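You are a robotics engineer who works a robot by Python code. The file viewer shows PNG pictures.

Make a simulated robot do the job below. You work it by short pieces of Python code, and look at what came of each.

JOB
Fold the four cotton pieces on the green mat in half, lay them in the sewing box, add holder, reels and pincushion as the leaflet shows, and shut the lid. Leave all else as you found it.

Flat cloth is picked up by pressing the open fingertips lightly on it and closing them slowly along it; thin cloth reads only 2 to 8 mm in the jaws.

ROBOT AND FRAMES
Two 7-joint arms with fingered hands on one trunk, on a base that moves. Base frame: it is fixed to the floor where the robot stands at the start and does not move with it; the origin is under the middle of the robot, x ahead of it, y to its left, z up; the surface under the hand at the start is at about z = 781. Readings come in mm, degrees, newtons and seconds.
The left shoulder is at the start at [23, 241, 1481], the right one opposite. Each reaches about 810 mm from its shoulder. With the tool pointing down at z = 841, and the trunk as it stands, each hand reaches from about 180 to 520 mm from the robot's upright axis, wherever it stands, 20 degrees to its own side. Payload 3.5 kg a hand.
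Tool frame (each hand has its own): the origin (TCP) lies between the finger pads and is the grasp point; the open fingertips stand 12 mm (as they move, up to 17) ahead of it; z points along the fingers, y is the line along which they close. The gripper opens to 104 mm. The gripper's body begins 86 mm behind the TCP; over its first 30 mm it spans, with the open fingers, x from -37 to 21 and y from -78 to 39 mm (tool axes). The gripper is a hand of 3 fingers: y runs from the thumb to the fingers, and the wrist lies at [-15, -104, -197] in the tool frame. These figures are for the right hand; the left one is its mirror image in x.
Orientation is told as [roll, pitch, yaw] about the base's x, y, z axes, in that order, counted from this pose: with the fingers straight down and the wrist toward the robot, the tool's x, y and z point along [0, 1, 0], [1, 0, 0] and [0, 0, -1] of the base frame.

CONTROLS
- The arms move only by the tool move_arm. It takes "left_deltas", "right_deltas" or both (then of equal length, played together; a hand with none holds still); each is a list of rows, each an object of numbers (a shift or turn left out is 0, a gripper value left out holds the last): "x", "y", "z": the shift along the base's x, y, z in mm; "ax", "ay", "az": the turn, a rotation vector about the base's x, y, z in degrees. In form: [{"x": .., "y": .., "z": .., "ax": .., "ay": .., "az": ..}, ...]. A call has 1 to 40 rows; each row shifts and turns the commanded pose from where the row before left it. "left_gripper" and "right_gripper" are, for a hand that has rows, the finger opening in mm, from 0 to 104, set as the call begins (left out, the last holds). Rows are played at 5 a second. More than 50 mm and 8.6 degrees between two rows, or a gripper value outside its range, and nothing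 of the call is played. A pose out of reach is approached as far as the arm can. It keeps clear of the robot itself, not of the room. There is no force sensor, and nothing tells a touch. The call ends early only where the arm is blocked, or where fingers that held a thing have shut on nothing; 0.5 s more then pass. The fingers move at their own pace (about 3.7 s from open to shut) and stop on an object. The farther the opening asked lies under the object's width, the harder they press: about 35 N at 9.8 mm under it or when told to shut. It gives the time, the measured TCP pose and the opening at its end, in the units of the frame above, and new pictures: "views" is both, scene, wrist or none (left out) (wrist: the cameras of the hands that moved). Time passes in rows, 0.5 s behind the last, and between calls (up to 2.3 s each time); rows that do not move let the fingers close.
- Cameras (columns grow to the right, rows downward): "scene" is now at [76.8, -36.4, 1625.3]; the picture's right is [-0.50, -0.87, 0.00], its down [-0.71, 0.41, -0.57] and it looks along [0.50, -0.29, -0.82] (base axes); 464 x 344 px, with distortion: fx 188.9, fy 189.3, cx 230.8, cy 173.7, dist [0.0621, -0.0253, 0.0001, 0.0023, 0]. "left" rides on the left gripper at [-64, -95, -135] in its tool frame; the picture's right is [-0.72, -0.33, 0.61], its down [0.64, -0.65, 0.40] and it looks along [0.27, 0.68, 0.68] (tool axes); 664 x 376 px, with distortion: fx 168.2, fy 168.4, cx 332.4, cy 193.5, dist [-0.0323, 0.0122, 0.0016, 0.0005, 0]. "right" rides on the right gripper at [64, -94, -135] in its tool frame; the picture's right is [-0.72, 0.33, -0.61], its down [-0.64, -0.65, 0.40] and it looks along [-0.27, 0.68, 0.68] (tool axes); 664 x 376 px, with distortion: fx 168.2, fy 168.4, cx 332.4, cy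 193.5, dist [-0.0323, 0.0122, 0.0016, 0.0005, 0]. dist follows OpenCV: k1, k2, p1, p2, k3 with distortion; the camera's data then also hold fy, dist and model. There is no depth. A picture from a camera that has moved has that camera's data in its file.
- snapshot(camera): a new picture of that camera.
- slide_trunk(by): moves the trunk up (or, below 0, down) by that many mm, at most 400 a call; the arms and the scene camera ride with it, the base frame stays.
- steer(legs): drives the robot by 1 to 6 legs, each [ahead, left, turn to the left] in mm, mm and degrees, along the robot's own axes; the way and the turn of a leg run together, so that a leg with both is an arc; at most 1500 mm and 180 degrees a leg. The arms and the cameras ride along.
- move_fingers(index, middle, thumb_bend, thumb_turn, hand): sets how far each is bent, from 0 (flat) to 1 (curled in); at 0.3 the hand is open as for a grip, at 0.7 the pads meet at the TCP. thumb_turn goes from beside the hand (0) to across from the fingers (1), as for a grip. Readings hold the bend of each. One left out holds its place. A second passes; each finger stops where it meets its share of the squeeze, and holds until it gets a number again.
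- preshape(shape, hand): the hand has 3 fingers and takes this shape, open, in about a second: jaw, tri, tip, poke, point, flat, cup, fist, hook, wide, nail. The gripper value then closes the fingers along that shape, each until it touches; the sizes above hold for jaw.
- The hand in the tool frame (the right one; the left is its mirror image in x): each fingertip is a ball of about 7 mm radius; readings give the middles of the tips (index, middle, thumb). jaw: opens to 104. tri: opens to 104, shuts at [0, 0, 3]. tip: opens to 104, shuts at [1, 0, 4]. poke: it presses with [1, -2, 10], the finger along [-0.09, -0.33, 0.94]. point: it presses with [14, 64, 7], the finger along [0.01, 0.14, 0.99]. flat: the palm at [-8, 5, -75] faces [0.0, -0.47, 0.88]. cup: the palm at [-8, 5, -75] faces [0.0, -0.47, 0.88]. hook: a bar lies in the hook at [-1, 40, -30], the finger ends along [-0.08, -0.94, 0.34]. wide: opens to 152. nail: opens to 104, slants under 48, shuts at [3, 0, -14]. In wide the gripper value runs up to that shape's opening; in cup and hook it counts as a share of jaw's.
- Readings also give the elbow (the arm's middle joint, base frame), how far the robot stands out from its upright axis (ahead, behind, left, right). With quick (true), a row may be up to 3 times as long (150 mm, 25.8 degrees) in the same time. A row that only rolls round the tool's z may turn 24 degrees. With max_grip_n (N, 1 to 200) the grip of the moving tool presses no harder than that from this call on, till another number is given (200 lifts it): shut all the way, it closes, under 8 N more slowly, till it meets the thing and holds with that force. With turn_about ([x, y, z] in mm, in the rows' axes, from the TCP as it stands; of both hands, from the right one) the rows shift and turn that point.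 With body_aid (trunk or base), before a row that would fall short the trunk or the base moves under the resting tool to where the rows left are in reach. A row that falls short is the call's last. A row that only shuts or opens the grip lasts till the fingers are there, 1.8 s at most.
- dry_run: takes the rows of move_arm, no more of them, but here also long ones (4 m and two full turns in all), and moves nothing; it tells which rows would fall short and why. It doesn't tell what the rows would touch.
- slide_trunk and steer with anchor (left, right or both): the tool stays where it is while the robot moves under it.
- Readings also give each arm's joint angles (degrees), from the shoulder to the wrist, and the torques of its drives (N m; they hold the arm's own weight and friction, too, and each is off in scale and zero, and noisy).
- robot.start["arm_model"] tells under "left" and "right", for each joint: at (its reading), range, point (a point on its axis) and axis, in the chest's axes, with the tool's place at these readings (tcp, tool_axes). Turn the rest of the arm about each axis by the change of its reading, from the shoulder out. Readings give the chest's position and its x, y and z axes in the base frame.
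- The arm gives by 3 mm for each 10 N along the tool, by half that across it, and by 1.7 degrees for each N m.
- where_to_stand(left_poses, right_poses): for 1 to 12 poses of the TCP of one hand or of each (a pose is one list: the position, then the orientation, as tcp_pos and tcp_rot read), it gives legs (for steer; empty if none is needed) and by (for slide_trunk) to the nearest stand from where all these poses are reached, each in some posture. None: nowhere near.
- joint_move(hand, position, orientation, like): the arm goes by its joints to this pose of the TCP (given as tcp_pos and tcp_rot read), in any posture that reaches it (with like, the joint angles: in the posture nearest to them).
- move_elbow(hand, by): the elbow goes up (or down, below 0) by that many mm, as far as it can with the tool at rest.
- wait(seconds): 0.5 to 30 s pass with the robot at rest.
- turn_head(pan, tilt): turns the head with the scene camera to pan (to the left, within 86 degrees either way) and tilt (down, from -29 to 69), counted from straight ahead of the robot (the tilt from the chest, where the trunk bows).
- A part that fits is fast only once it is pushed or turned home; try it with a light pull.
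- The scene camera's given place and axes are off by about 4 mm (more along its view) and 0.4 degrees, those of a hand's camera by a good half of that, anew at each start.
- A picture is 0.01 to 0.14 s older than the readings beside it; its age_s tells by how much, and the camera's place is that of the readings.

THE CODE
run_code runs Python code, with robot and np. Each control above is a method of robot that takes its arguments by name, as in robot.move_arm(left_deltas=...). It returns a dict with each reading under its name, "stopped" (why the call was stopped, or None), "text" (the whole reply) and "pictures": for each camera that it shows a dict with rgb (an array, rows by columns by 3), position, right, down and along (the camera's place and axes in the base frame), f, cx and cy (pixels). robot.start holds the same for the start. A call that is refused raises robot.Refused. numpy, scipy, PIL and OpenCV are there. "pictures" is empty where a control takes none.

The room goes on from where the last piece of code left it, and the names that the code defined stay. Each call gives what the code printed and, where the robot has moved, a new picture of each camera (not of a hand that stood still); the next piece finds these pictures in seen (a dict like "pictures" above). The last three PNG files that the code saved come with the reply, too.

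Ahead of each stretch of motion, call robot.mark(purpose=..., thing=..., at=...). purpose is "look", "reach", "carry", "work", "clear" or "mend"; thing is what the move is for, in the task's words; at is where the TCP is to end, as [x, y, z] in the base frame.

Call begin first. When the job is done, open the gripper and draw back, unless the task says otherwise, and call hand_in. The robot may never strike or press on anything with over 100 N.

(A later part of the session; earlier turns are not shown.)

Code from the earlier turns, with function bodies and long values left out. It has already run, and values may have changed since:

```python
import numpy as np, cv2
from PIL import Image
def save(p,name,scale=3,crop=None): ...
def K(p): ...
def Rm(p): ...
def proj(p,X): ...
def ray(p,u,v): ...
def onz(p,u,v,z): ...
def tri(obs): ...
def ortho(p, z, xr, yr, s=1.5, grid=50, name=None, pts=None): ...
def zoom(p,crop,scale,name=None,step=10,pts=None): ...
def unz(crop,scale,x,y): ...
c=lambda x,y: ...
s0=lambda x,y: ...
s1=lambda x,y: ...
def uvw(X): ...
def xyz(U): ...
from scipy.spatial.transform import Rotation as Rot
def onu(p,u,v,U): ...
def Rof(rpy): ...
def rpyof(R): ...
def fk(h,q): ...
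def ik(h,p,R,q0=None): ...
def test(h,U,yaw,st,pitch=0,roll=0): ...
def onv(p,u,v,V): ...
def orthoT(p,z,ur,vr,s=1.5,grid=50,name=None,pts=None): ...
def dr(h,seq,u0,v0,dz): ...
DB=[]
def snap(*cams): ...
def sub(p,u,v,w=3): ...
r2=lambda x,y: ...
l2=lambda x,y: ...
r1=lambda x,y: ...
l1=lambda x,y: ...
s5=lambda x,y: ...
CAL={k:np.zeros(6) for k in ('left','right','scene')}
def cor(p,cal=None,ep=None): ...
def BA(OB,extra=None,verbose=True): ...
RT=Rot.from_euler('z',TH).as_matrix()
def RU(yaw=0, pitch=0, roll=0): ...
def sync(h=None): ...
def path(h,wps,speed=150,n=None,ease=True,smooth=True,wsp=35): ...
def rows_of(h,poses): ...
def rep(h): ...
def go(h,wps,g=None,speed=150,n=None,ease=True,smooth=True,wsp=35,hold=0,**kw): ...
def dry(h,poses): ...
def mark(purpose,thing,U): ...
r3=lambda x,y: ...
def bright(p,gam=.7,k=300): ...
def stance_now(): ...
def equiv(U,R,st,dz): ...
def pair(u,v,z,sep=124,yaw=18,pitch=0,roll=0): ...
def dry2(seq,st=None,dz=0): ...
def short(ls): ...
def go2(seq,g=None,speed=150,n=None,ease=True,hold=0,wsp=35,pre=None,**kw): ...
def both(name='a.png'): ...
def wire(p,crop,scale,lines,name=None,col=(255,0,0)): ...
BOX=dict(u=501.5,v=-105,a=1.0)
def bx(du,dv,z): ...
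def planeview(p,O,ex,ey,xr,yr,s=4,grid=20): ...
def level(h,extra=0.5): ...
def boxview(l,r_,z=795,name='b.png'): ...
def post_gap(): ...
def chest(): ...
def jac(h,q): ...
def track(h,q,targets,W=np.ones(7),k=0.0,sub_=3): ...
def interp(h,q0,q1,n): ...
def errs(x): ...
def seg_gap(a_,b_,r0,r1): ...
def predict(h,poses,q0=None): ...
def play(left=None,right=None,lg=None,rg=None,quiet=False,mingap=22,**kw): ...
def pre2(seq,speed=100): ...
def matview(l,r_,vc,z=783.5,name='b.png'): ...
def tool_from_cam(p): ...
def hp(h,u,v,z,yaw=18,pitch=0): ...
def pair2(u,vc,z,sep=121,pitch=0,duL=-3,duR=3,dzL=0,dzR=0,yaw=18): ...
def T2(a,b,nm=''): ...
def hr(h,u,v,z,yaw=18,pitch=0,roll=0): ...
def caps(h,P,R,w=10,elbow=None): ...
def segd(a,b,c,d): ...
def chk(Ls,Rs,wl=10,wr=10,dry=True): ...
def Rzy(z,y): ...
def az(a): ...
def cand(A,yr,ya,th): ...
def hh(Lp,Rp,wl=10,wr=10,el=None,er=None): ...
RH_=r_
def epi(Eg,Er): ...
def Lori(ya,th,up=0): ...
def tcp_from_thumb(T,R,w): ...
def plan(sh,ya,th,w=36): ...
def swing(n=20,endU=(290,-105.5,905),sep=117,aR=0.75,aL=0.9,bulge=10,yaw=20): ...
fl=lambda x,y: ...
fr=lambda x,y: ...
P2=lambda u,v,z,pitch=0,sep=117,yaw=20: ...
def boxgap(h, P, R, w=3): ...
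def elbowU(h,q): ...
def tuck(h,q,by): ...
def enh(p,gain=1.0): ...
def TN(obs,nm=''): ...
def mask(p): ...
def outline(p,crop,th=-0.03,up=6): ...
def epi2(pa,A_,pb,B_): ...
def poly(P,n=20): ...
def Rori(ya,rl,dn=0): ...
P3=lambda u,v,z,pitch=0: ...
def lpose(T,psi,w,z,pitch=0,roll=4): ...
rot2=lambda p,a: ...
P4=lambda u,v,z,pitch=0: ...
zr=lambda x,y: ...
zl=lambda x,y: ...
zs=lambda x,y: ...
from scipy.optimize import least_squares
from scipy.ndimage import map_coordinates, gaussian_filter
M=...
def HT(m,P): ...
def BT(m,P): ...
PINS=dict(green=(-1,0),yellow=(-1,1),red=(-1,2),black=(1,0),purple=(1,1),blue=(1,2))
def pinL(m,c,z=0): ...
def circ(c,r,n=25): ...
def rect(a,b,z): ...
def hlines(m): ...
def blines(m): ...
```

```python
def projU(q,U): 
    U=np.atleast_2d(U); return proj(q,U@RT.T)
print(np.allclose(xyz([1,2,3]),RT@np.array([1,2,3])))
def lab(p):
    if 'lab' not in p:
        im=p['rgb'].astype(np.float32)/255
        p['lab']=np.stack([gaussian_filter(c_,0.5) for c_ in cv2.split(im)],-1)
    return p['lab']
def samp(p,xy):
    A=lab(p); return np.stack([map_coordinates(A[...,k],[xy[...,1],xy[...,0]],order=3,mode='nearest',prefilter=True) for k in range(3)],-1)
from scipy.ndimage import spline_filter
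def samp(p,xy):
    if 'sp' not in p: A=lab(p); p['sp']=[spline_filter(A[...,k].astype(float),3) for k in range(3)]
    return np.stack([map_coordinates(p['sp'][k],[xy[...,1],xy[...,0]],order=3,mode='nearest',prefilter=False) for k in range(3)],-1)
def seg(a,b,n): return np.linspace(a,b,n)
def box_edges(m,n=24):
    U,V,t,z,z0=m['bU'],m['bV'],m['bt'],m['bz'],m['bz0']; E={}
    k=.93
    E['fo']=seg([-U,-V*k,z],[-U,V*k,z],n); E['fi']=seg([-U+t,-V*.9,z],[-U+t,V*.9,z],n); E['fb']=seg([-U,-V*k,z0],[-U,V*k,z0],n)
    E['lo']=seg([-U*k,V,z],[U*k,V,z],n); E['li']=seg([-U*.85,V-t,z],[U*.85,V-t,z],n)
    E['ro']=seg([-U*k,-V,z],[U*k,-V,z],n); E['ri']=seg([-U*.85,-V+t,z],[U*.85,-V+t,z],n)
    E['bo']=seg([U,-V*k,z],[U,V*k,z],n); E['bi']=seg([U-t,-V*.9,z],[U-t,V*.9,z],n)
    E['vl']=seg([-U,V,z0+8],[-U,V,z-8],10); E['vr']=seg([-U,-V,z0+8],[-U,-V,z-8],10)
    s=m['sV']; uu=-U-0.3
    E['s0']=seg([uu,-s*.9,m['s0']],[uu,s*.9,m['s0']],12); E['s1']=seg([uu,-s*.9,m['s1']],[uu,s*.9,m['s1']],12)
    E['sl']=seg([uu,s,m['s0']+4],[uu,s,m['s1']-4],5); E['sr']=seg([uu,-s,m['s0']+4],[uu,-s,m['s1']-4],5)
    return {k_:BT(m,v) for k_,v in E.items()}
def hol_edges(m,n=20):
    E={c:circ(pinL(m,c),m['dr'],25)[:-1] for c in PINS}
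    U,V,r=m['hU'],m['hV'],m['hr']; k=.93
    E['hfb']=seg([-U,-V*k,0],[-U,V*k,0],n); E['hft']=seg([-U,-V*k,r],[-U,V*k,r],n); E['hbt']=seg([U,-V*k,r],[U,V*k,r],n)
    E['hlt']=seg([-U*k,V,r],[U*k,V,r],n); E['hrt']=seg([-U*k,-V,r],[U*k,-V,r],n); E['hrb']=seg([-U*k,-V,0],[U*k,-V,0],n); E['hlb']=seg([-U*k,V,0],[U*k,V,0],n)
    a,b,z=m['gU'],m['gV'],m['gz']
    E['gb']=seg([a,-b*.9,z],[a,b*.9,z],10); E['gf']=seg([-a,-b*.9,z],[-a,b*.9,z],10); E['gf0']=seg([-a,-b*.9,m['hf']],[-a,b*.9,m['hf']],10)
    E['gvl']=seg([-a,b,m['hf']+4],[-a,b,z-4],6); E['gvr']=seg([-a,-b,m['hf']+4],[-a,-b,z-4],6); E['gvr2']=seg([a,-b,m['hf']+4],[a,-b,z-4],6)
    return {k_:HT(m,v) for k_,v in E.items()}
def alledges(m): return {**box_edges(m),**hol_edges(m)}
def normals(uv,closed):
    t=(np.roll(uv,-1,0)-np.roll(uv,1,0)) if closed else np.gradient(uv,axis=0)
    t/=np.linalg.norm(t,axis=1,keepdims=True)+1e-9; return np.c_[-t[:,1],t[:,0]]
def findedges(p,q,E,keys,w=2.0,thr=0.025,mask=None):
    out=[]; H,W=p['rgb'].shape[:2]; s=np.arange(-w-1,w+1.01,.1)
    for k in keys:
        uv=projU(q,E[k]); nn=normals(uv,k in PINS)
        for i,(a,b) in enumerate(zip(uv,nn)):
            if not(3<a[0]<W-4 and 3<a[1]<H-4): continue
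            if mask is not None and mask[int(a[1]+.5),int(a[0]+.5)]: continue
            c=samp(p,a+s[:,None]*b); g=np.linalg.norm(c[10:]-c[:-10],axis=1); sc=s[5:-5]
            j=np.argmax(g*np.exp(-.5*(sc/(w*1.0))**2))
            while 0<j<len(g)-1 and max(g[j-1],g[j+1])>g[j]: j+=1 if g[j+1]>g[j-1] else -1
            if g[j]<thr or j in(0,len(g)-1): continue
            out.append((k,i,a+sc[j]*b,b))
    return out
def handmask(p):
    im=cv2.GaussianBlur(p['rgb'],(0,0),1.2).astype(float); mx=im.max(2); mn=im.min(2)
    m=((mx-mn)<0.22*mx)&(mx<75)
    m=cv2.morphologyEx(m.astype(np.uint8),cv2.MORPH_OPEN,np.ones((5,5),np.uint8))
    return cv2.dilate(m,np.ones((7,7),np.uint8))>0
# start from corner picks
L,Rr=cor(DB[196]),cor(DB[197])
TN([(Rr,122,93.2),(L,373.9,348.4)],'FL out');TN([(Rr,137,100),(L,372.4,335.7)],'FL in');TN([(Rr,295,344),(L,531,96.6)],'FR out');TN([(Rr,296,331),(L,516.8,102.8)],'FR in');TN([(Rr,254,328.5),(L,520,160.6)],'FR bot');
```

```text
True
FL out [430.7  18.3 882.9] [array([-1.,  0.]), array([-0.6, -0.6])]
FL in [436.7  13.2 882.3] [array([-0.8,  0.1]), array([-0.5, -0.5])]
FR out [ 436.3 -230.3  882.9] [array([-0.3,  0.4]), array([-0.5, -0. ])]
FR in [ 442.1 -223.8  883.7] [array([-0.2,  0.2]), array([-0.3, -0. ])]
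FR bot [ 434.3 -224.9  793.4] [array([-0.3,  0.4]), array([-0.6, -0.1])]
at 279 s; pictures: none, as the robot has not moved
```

```python
def hitbox(c,P,lo,hi,eps=1.2):
    d=P-c; n=np.linalg.norm(d,axis=1); 
    with np.errstate(divide='ignore',invalid='ignore'):
        t1=(np.array(lo)+.3-c)/d; t2=(np.array(hi)-.3-c)/d
    tn=np.minimum(t1,t2).max(1); tf=np.maximum(t1,t2).min(1)
    return (tn<tf)&(tn<1-eps/n)&(tf>0)
def visible(m,q,P):
    c=uvw(q['position']); R=Rot.from_euler('z',m['ba'],degrees=True).as_matrix(); o=np.array([m['bu'],m['bv'],0])
    cb=(c-o)@R; Pb=(P-o)@R; U,V,t,z,z0=m['bU'],m['bV'],m['bt'],m['bz'],m['bz0']
    h=np.zeros(len(P),bool)
    for lo,hi in (([-U,-V,z0],[-U+t,V,z]),([U-t,-V,z0],[U,V,z]),([-U,-V,z0],[U,-V+t,z]),([-U,V-t,z0],[U,V,z])): h|=hitbox(cb,Pb,lo,hi)
    R=Rot.from_euler('xyz',[m.get('hx',0),m.get('hy',0),m['ha']],degrees=True).as_matrix(); o=np.array([m['hu'],m['hv'],m['hz']]); ch=(c-o)@R; Ph=(P-o)@R
    h|=hitbox(ch,Ph,[-m['gU'],-m['gV'],0],[m['gU'],m['gV'],m['gz']])
    h|=hitbox(ch,Ph,[-m['hU'],-m['hV'],0],[m['hU'],m['hV'],m['hf']-.5])
    for lo,hi in (([-m['hU'],-m['hV'],0],[-m['hU']+3,m['hV'],m['hr']]),([-m['hU'],-m['hV'],0],[m['hU'],-m['hV']+3,m['hr']]),([-m['hU'],m['hV']-3,0],[m['hU'],m['hV'],m['hr']])): h|=hitbox(ch,Ph,lo,hi)
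    return ~h
M.update(hu=496.6,hv=141.3,dr=18.,bU=76.,bV=124.,bz=883.,bt=6.,bu=509.5,bv=-106.,ba=1.3,s0=828.,s1=852.)
def epoch(i): return 0 if i<39 else 1 if i<48 else 2 if i<69 else 3 if i<130 else 4 if i<192 else 5 if i<194 else 6
IDS=[24,25,30,31,33,34,36,37,48,49,50,51,58,59,62,63,65,66,69,70,74,76,77,108,109,116,118,123,124,126,127,130,131,138,139,142,143,156,157,163,164,166,167,183,190,191,194,195,196,197,198,189,78]
for i in (36,37,65,66,130,131,190,191): 
    pass
ims=[wire(DB[i],(100,20,520,376),2,blines(M)+hlines(M)[:6]) for i in (36,37,130,131,190,191)]
Image.fromarray(np.vstack([np.hstack(ims[0:2]),np.hstack(ims[2:4]),np.hstack(ims[4:6])])).save('a.png')
```

```text
at 279 s; pictures: none, as the robot has not moved
```

View a.png

```text
The path a.png is not an absolute path, it should start with `/`. Maybe you meant /a.png?
```

```python
import os; print(os.getcwd(), os.path.getsize('a.png'))
Image.fromarray(np.vstack([np.hstack(ims[0:2]),np.hstack(ims[2:4])])).save('a.png'); Image.fromarray(np.hstack(ims[4:6])).save('b.png')
```

```text
/workdir/runs/start0 3999593
at 279 s; pictures: a.png, b.png
```

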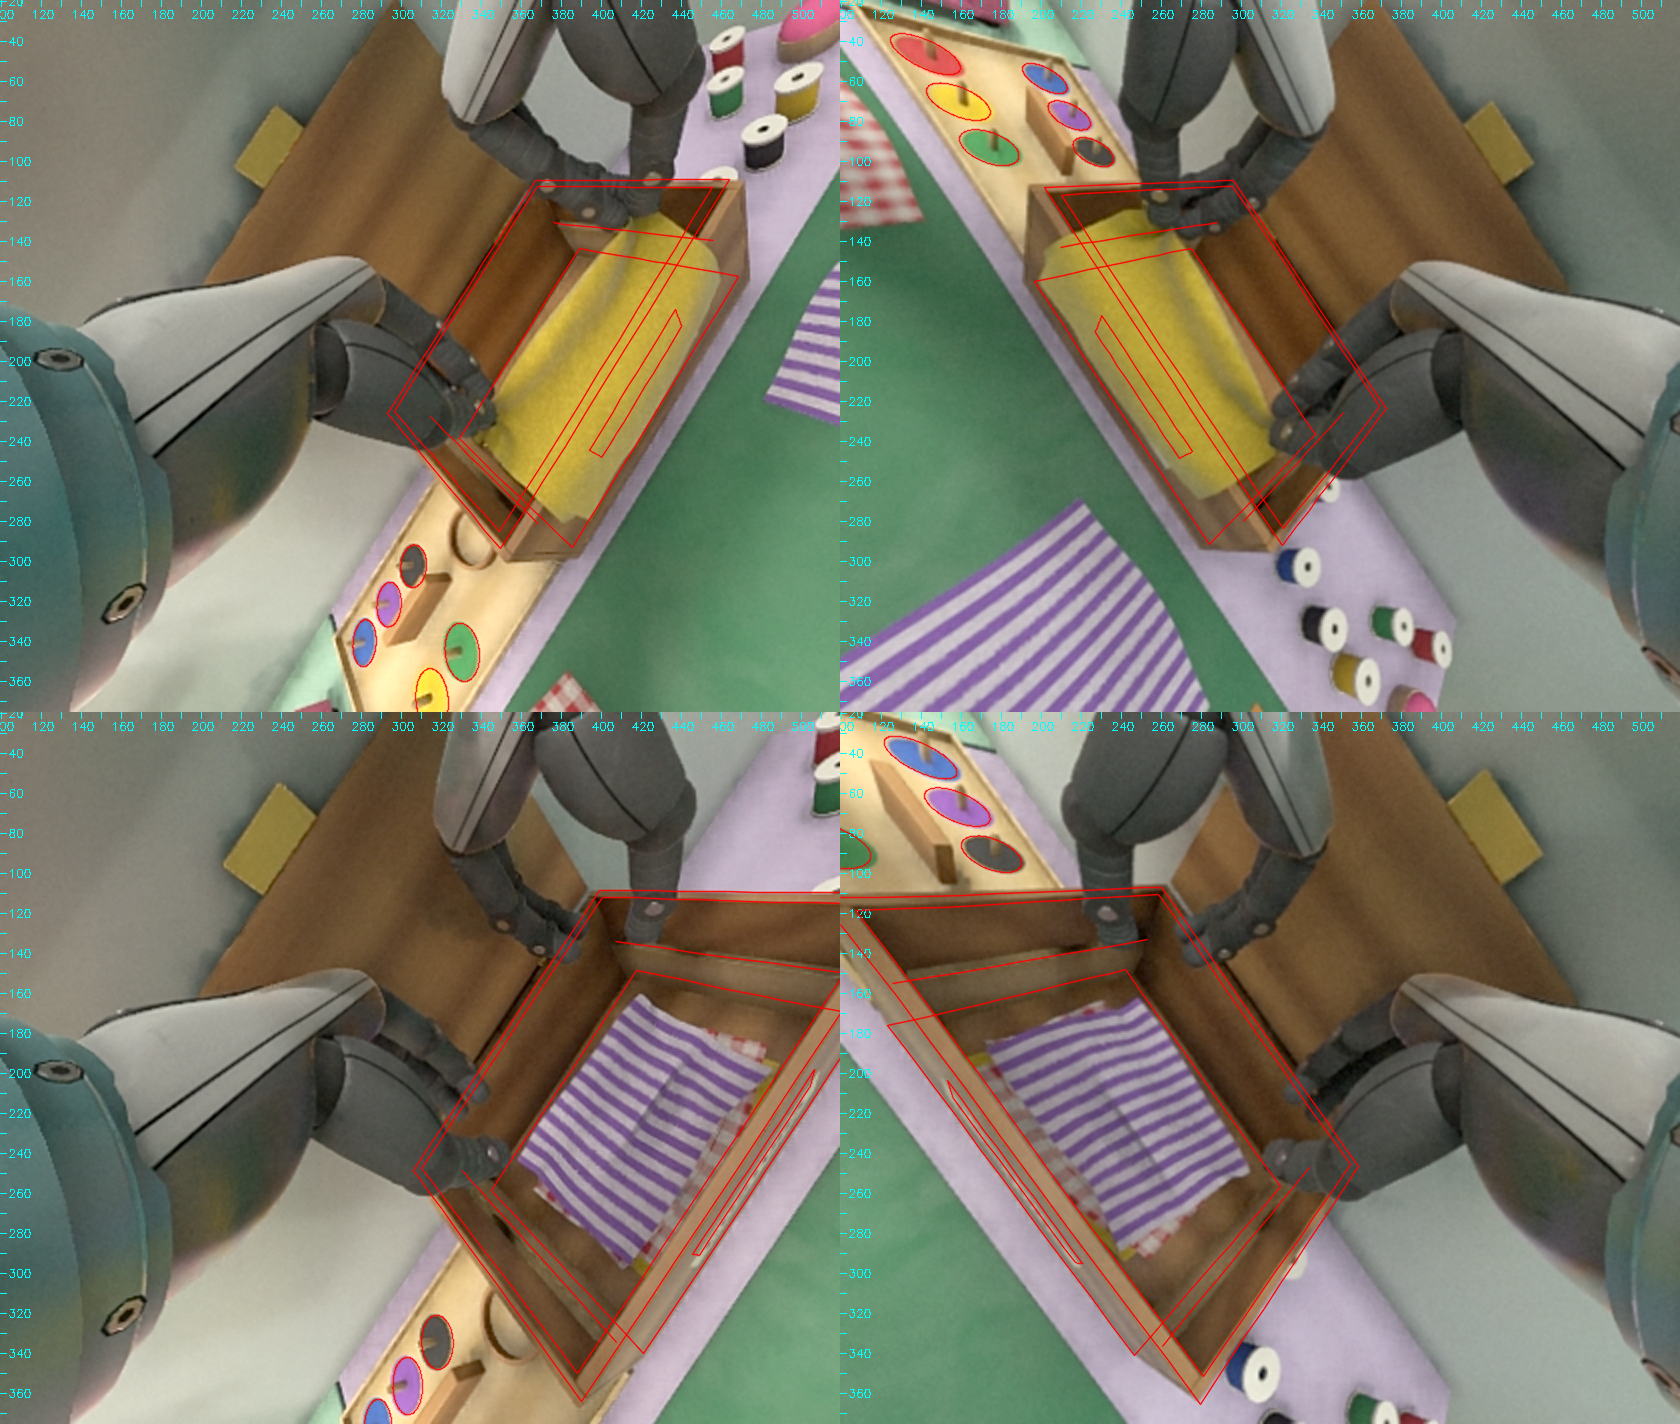

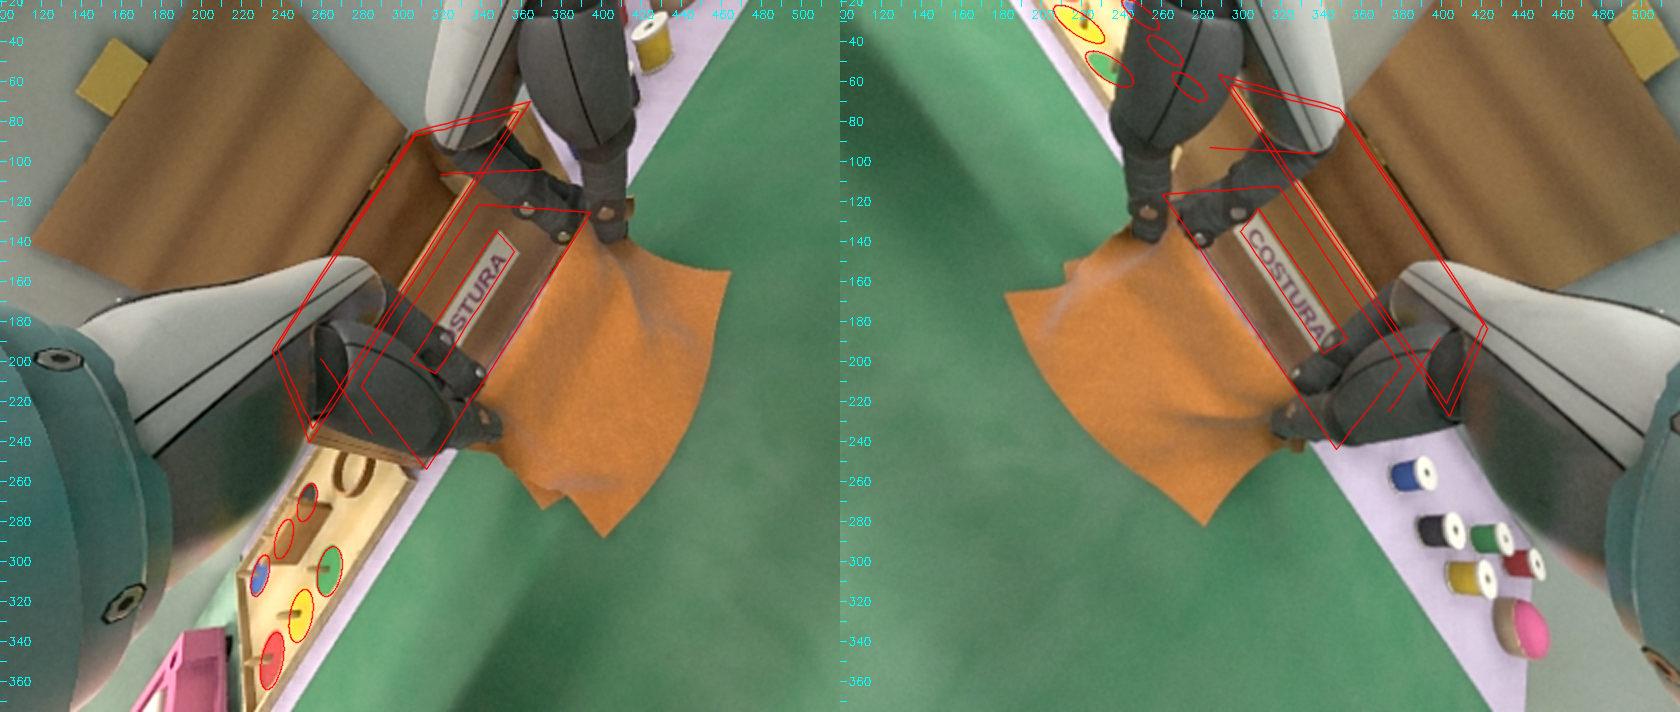

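```python
HM={}
def getmask(i):
    if i not in HM:
        p=DB[i]; m=handmask(p)
        hsv=cv2.cvtColor(p['rgb'],cv2.COLOR_RGB2HSV)
        HM[i]=m
    return HM[i]
IDS=[24,25,30,31,48,49,50,51,58,59,69,70,74,76,77,108,109,116,118,130,131,138,139,142,143,156,157,163,164,166,167,183,190,191,196,197,198,189,78]
FREE=['hu','hv','ha','hz','hf','hU','hV','hr','pu','pv','p0','dr','gU','gV','gz','bz','bU','bV','bt','bz0','sV','s0','s1']
EPS=sorted({epoch(i) for i in IDS}); BP={e:np.array([509.5 if e>=6 else 507.5 if e>=4 else 503.5 if e>=1 else 502,-106,1.2]) for e in EPS}
CAL0={k:v.copy() for k,v in CAL.items()}; CALN={k:v.copy() for k,v in CAL.items()}; OFF={i:np.zeros(3) for i in IDS}
def mE(m,bp): q=dict(m); q['bu'],q['bv'],q['ba']=bp; return q
def camq(i,cal,off):
    q=cor(DB[i],cal[DB[i]['cam']]); q['position']=q['position']+off; return q
def collect(w):
    obs={}
    for i in IDS:
        m=mE(M,BP[epoch(i)]); E=alledges(m); q=camq(i,CALN,OFF[i])
        keys=[k for k in E if k not in('bo','bi','hrb','hlb')]
        f=findedges(DB[i],q,E,keys,w=w,mask=getmask(i))
        vis={k:visible(m,q,E[k]) for k in keys}
        f=[z for z in f if vis[z[0]][z[1]]]
        # drop edges that have a near neighbour in the picture
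        pr={k:projU(q,E[k]) for k in E}
        pairs={'fo':'fi','fi':'fo','lo':'li','li':'lo','ro':'ri','ri':'ro','hfb':'hft','hft':'hfb','gb':'gf','gf':'gb','s0':'s1','s1':'s0','gvr':'gvr2','gvr2':'gvr'}
        f=[z for z in f if z[0] not in pairs or abs((pr[pairs[z[0]]][z[1]]-pr[z[0]][z[1]])@z[3])>2.6 or z[0] in('lo','ro')]
        if f: obs[i]=f
    return obs
def fit(obs,fs=0.3):
    ids=list(obs); cams=['left','right','scene']
    x0=np.r_[[M[k] for k in FREE],np.concatenate([BP[e] for e in EPS]),np.concatenate([CALN[c] for c in cams]),np.concatenate([OFF[i] for i in ids])]
    nF=len(FREE); nB=3*len(EPS)
    keys=list(alledges(M)); st=np.cumsum([0]+[len(v) for v in alledges(M).values()]); ko=dict(zip(keys,st))
    D={i:(np.array([ko[z[0]]+z[1] for z in f]),np.array([z[2] for z in f]),np.array([z[3] for z in f])) for i,f in obs.items()}
    def un(x):
        m=dict(M); m.update(zip(FREE,x[:nF])); bp={e:x[nF+3*j:nF+3*j+3] for j,e in enumerate(EPS)}
        cal={c:x[nF+nB+6*j:nF+nB+6*j+6] for j,c in enumerate(cams)}; off={i:x[nF+nB+18+3*j:nF+nB+21+3*j] for j,i in enumerate(ids)}
        return m,bp,cal,off
    def res(x,raw=False):
        m,bp,cal,off=un(x); EE={e:np.vstack(list(alledges(mE(m,bp[e])).values())) for e in EPS}; r=[]
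        for i in ids:
            ix,pt,nn=D[i]; d=((projU(camq(i,cal,off[i]),EE[epoch(i)][ix])-pt)*nn).sum(1)
            r.append(d if raw else np.sign(d)*np.sqrt(np.log1p((d/fs)**2))*0.5)
        if raw: return dict(zip(ids,r))
        for c in cams: r.append(cal[c]/(np.array([2.3]*3+[.25]*3)*(1 if c!='scene' else 2)))
        for i in ids: r.append(off[i]/.45)
        r.append([(m['hz']-m['bz0'])/.1,(m['hz']-781.5)/1.0,(m['hf']-5)/2])
        return np.concatenate(r)
    s=least_squares(res,x0,max_nfev=8,x_scale=1.0,diff_step=None)
    m,bp,cal,off=un(s.x); M.update(m); BP.update(bp); CALN.update(cal); OFF.update(off)
    return res(s.x,True)
import time
for w in (3.0,2.0,1.3):
    t0=time.time(); obs=collect(w); rr=fit(obs,0.25*w); a=np.concatenate(list(rr.values()))
    print(w,len(a),np.median(abs(a)).round(2),round(time.time()-t0),{k:round(M[k],1) for k in FREE},{e:b.round(1).tolist() for e,b in BP.items()})
print({k:v.round(2) for k,v in CALN.items()})
```

```text
3.0 9560 0.25 18 {'hu': np.float64(496.9), 'hv': np.float64(144.5), 'ha': np.float64(1.2), 'hz': np.float64(782.2), 'hf': np.float64(4.6), 'hU': np.float64(69.7), 'hV': np.float64(115.4), 'hr': np.float64(11.2), 'pu': np.float64(42.0), 'pv': np.float64(45.1), 'p0': np.float64(-2.2), 'dr': np.float64(18.1), 'gU': np.float64(4.6), 'gV': np.float64(31.2), 'gz': np.float64(39.3), 'bz': np.float64(884.0), 'bU': np.float64(71.1), 'bV': np.float64(123.3), 'bt': np.float64(5.3), 'bz0': np.float64(782.4), 'sV': np.float64(55.2), 's0': np.float64(822.8), 's1': np.float64(849.1)} {0: [496.8, -104.1, 0.9], 2: [497.6, -103.4, 0.5], 3: [499.6, -103.2, 0.3], 4: [503.5, -103.5, 1.4], 6: [503.3, -103.4, 1.4]}
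2.0 9428 0.2 13 {'hu': np.float64(497.0), 'hv': np.float64(144.7), 'ha': np.float64(1.2), 'hz': np.float64(782.2), 'hf': np.float64(4.5), 'hU': np.float64(69.9), 'hV': np.float64(115.5), 'hr': np.float64(11.2), 'pu': np.float64(42.0), 'pv': np.float64(45.1), 'p0': np.float64(-2.2), 'dr': np.float64(18.2), 'gU': np.float64(4.6), 'gV': np.float64(31.2), 'gz': np.float64(39.3), 'bz': np.float64(884.4), 'bU': np.float64(85.2), 'bV': np.float64(123.3), 'bt': np.float64(5.4), 'bz0': np.float64(782.4), 'sV': np.float64(55.3), 's0': np.float64(822.4), 's1': np.float64(849.0)} {0: [510.7, -103.4, 1.0], 2: [511.8, -102.8, 0.5], 3: [513.9, -103.0, 0.2], 4: [517.7, -103.0, 1.5], 6: [517.5, -102.9, 1.5]}
1.3 9279 0.18 14 {'hu': np.float64(497.0), 'hv': np.float64(144.7), 'ha': np.float64(1.3), 'hz': np.float64(782.1), 'hf': np.float64(4.6), 'hU': np.float64(69.9), 'hV': np.float64(115.5), 'hr': np.float64(11.3), 'pu': np.float64(42.0), 'pv': np.float64(45.1), 'p0': np.float64(-2.1), 'dr': np.float64(18.2), 'gU': np.float64(4.6), 'gV': np.float64(31.2), 'gz': np.float64(39.2), 'bz': np.float64(884.5), 'bU': np.float64(101.1), 'bV': np.float64(123.3), 'bt': np.float64(5.5), 'bz0': np.float64(782.5), 'sV': np.float64(55.3), 's0': np.float64(822.4), 's1': np.float64(848.9)} {0: [526.5, -102.9, 1.2], 2: [527.7, -102.7, 0.5], 3: [529.7, -102.9, 0.2], 4: [533.6, -102.5, 1.5], 6: [533.4, -102.5, 1.5]}
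{'left': array([0.15, 1.86, 2.43, 0.07, 0.18, 0.32]), 'right': array([ 0.22,  2.98,  2.31, -0.05,  0.16, -0.03]), 'scene': array([-0.37,  0.61, -6.51, -0.52, -0.07, -0.38])}
at 279 s; pictures: none, as the robot has not moved
```

```python
def setbU(U):
    for e in BP:
        a=np.radians(BP[e][2]); BP[e]=BP[e]+[(U-M['bU'])*np.cos(a),(U-M['bU'])*np.sin(a),0]
    M['bU']=U
setbU(79.); FREE.remove('bU')
CAL.update({k:v.copy() for k,v in CALN.items()})
M.update(bu=BP[6][0],bv=BP[6][1],ba=BP[6][2]); print(BP,{i:OFF[i].round(1).tolist() for i in (196,197,190,191,130,131,116)})
a=wire(DB[197],(200,80,350,215),6,blines(M)); b=wire(DB[196],(315,80,465,215),6,blines(M))
Image.fromarray(np.hstack([a,b])).save('a.png')
a=zoom(bright(DB[197]),(200,80,350,215),6); b=zoom(bright(DB[196]),(315,80,465,215),6)
Image.fromarray(np.hstack([a,b])).save('b.png')
wire(DB[197],(0,0,380,376),3.4,hlines(M)+blines(M),'c.png');
```

```text
{0: array([ 504.38070625, -103.32901051,    1.16493033]), 2: array([ 505.59252666, -102.87161509,    0.54207191]), 3: array([ 5.07619170e+02, -1.03009314e+02,  1.88146922e-01]), 4: array([ 511.52507756, -103.10003656,    1.49142547]), 6: array([ 511.29204324, -103.06256757,    1.46618   ])} {196: [0.3, -0.1, -0.2], 197: [-0.0, 0.1, -0.1], 190: [-0.2, 0.1, -0.1], 191: [-0.1, 0.1, -0.1], 130: [0.4, -0.1, -0.2], 131: [-0.0, 0.1, -0.2], 116: [0.1, 0.0, 0.3]}
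at 279 s; pictures: a.png, b.png, c.png
```

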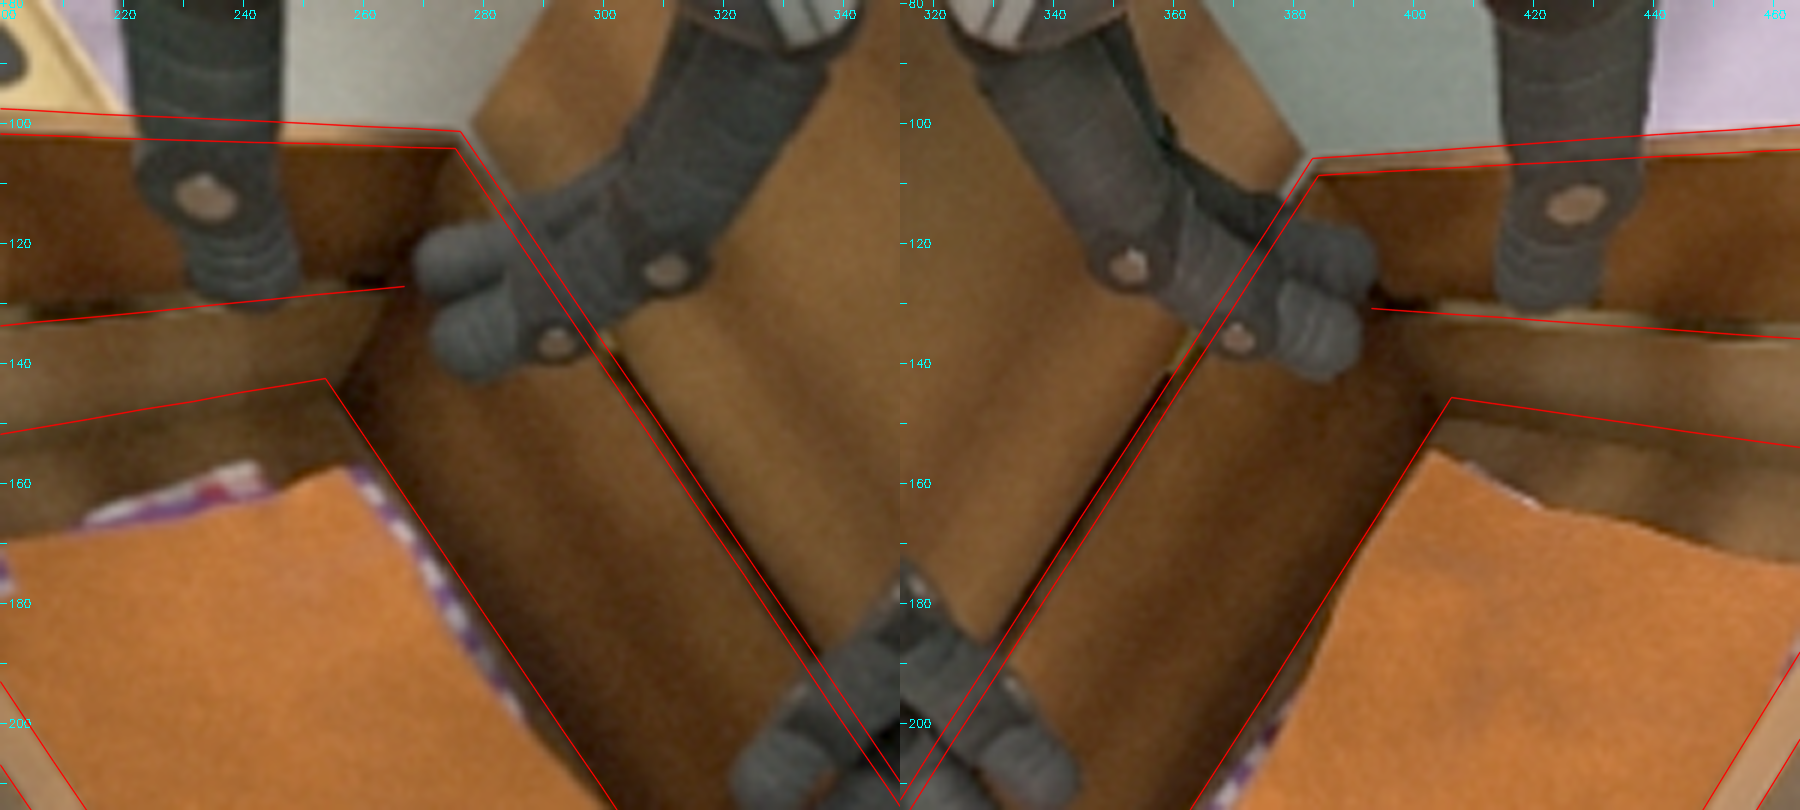

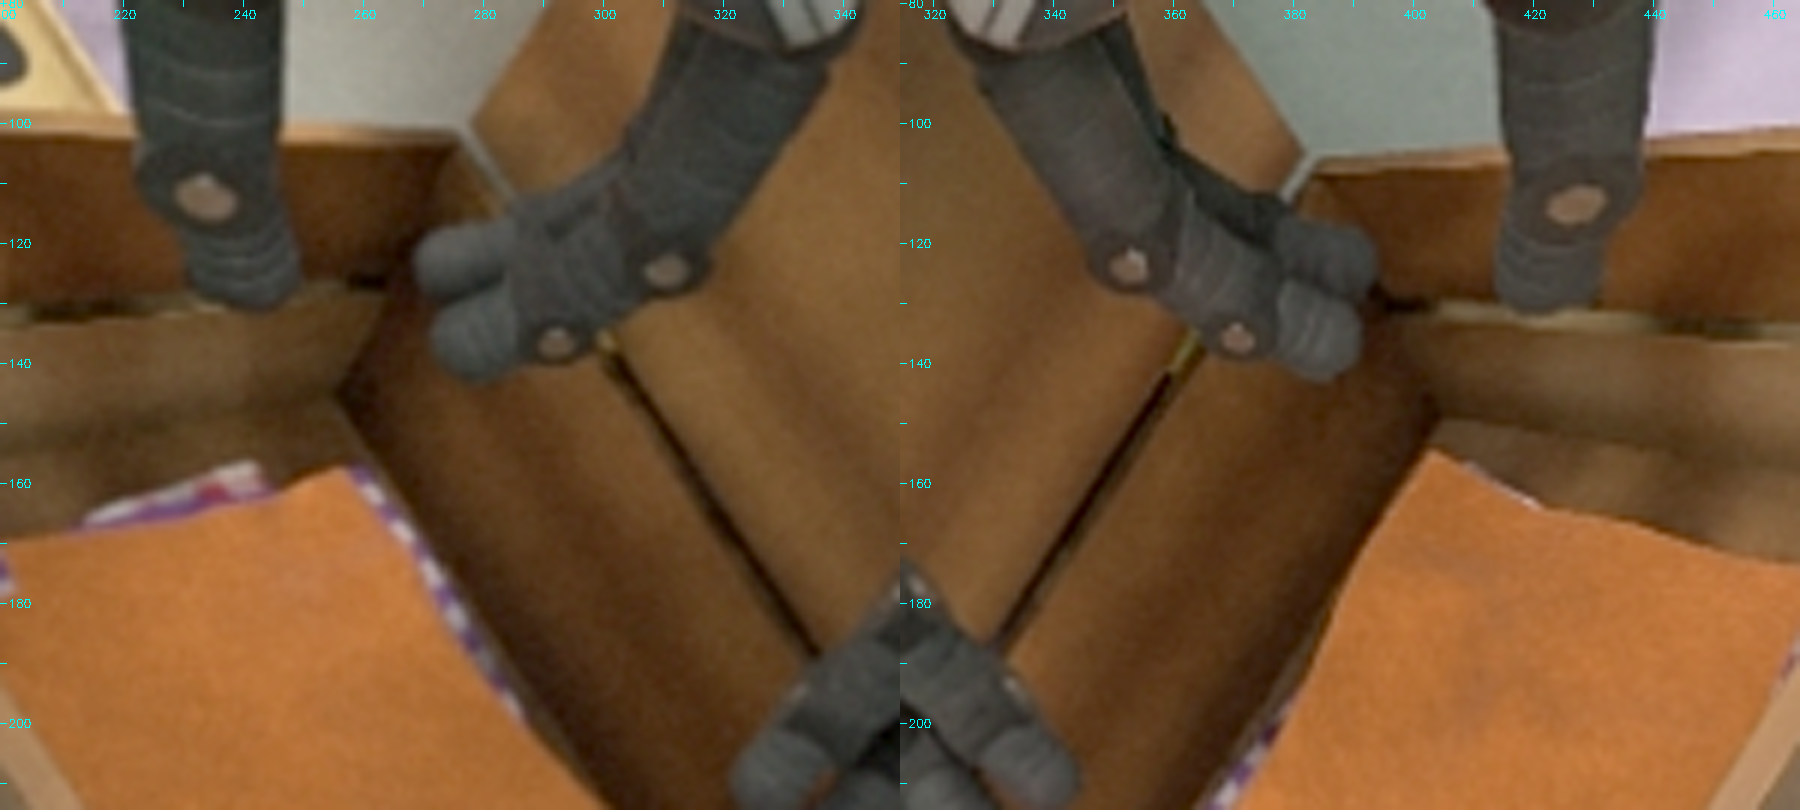

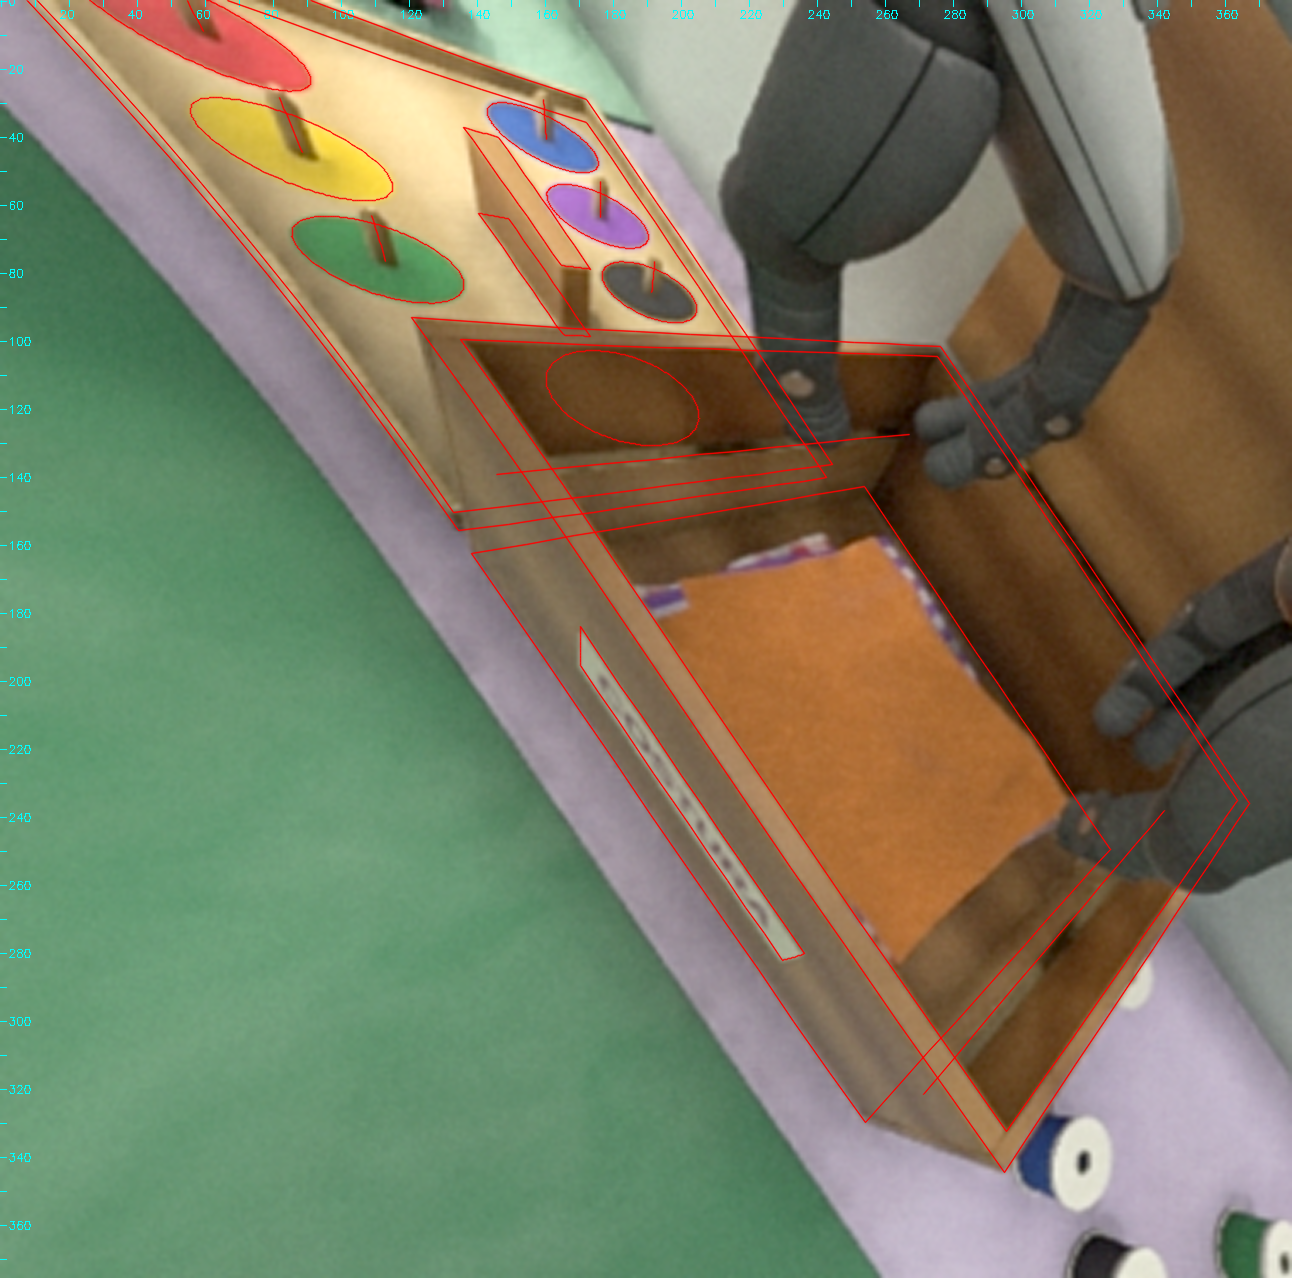

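```python
setbU(78.); M.update(bu=BP[6][0],bv=BP[6][1],ba=BP[6][2]); BOX.update(u=M['bu'],v=M['bv'],a=M['ba'])
RE=dict(blue=(480,-293),black=(468,-342),yellow=(469,-393),green=(526,-406),red=(551,-461),purple=(539,-264))
for i in range(23,len(DB)):
    q=cor(DB[i]); H,W=DB[i]['rgb'].shape[:2]
    uv=projU(q,np.array([[*RE[c],814] for c in RE]+[[490,-467,800]])); ok=(uv[:,0]>8)&(uv[:,0]<W-8)&(uv[:,1]>8)&(uv[:,1]<H-8)
    m=getmask(i); ok=[bool(o and not m[int(y),int(x)]) for o,(x,y) in zip(ok,uv)]
    if sum(ok)>=5 and DB[i]['cam']!='scene': print(i,DB[i]['cam'][0],''.join('01'[o] for o in ok),uvw(q['position']).round().astype(int).tolist(),end=' | ')
zoom(bright(DB[196]),(470,0,620,120),8,'a.png'); zoom(bright(DB[191]),(350,230,470,370),8,'b.png'); zoom(bright(DB[37]),(300,240,440,376),8,'c.png');
```

```text
25 r 0111111 [189, -74, 984] | 31 r 1111111 [181, -75, 1013] | 36 l 1111101 [346, -66, 1065] | 37 r 1111110 [344, -145, 1068] | 44 l 1111101 [339, -66, 1041] | 45 r 1111100 [337, -145, 1044] | 48 l 1111110 [381, -65, 1044] | 65 l 1111111 [349, -67, 1135] | 66 r 1111110 [349, -143, 1137] | 69 l 1111010 [401, -64, 1037] | 71 l 1111111 [414, 42, 935] | 74 l 1111111 [399, 42, 1034] | 76 l 1111010 [277, -139, 1043] | 82 l 1101110 [179, -201, 927] | 86 l 1111111 [144, -189, 924] | 89 l 1111111 [144, -189, 924] | 94 l 1011110 [166, -193, 925] | 106 l 1111111 [170, -193, 955] | 111 l 1111110 [141, -182, 1001] | 113 l 1111111 [244, -3, 1032] | 115 l 1111111 [244, -3, 1032] | 124 r 1111101 [248, -102, 1069] | 130 l 1111110 [411, -73, 1058] | 133 r 1111110 [233, -278, 939] | 134 r 1111110 [232, -276, 928] | 135 r 1111110 [233, -276, 928] | 136 r 1111110 [221, -274, 925] | 137 r 1111110 [222, -271, 948] | 144 l 1111110 [194, -98, 986] | 153 l 1101111 [182, -94, 1029] | 156 l 0111111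 [223, 74, 1038] | 157 r 1111101 [210, -113, 983] | 159 l 0111111 [223, 73, 1038] | 161 l 0111111 [223, 73, 1038] | 163 l 1110111 [225, -31, 1048] | 164 r 1111111 [228, -94, 1049] | 167 r 1111011 [258, -108, 940] | 169 r 1111011 [258, -108, 940] | 171 l 1111010 [227, -85, 969] | 172 r 1111001 [233, -150, 942] | 173 l 1011111 [255, 4, 915] | 174 r 1111011 [233, -150, 942] | 176 r 1111001 [233, -150, 942] | 178 r 1111001 [233, -150, 942] | 180 r 1111001 [233, -150, 942] | 182 r 1111011 [233, -150, 942] | 184 r 1111001 [233, -150, 942] | 186 r 1111001 [233, -150, 942] | 188 r 1111001 [233, -150, 942] | 191 r 1111101 [254, -149, 984] | 196 l 1111110 [390, -68, 1044] |
at 279 s; pictures: a.png, b.png, c.png
```

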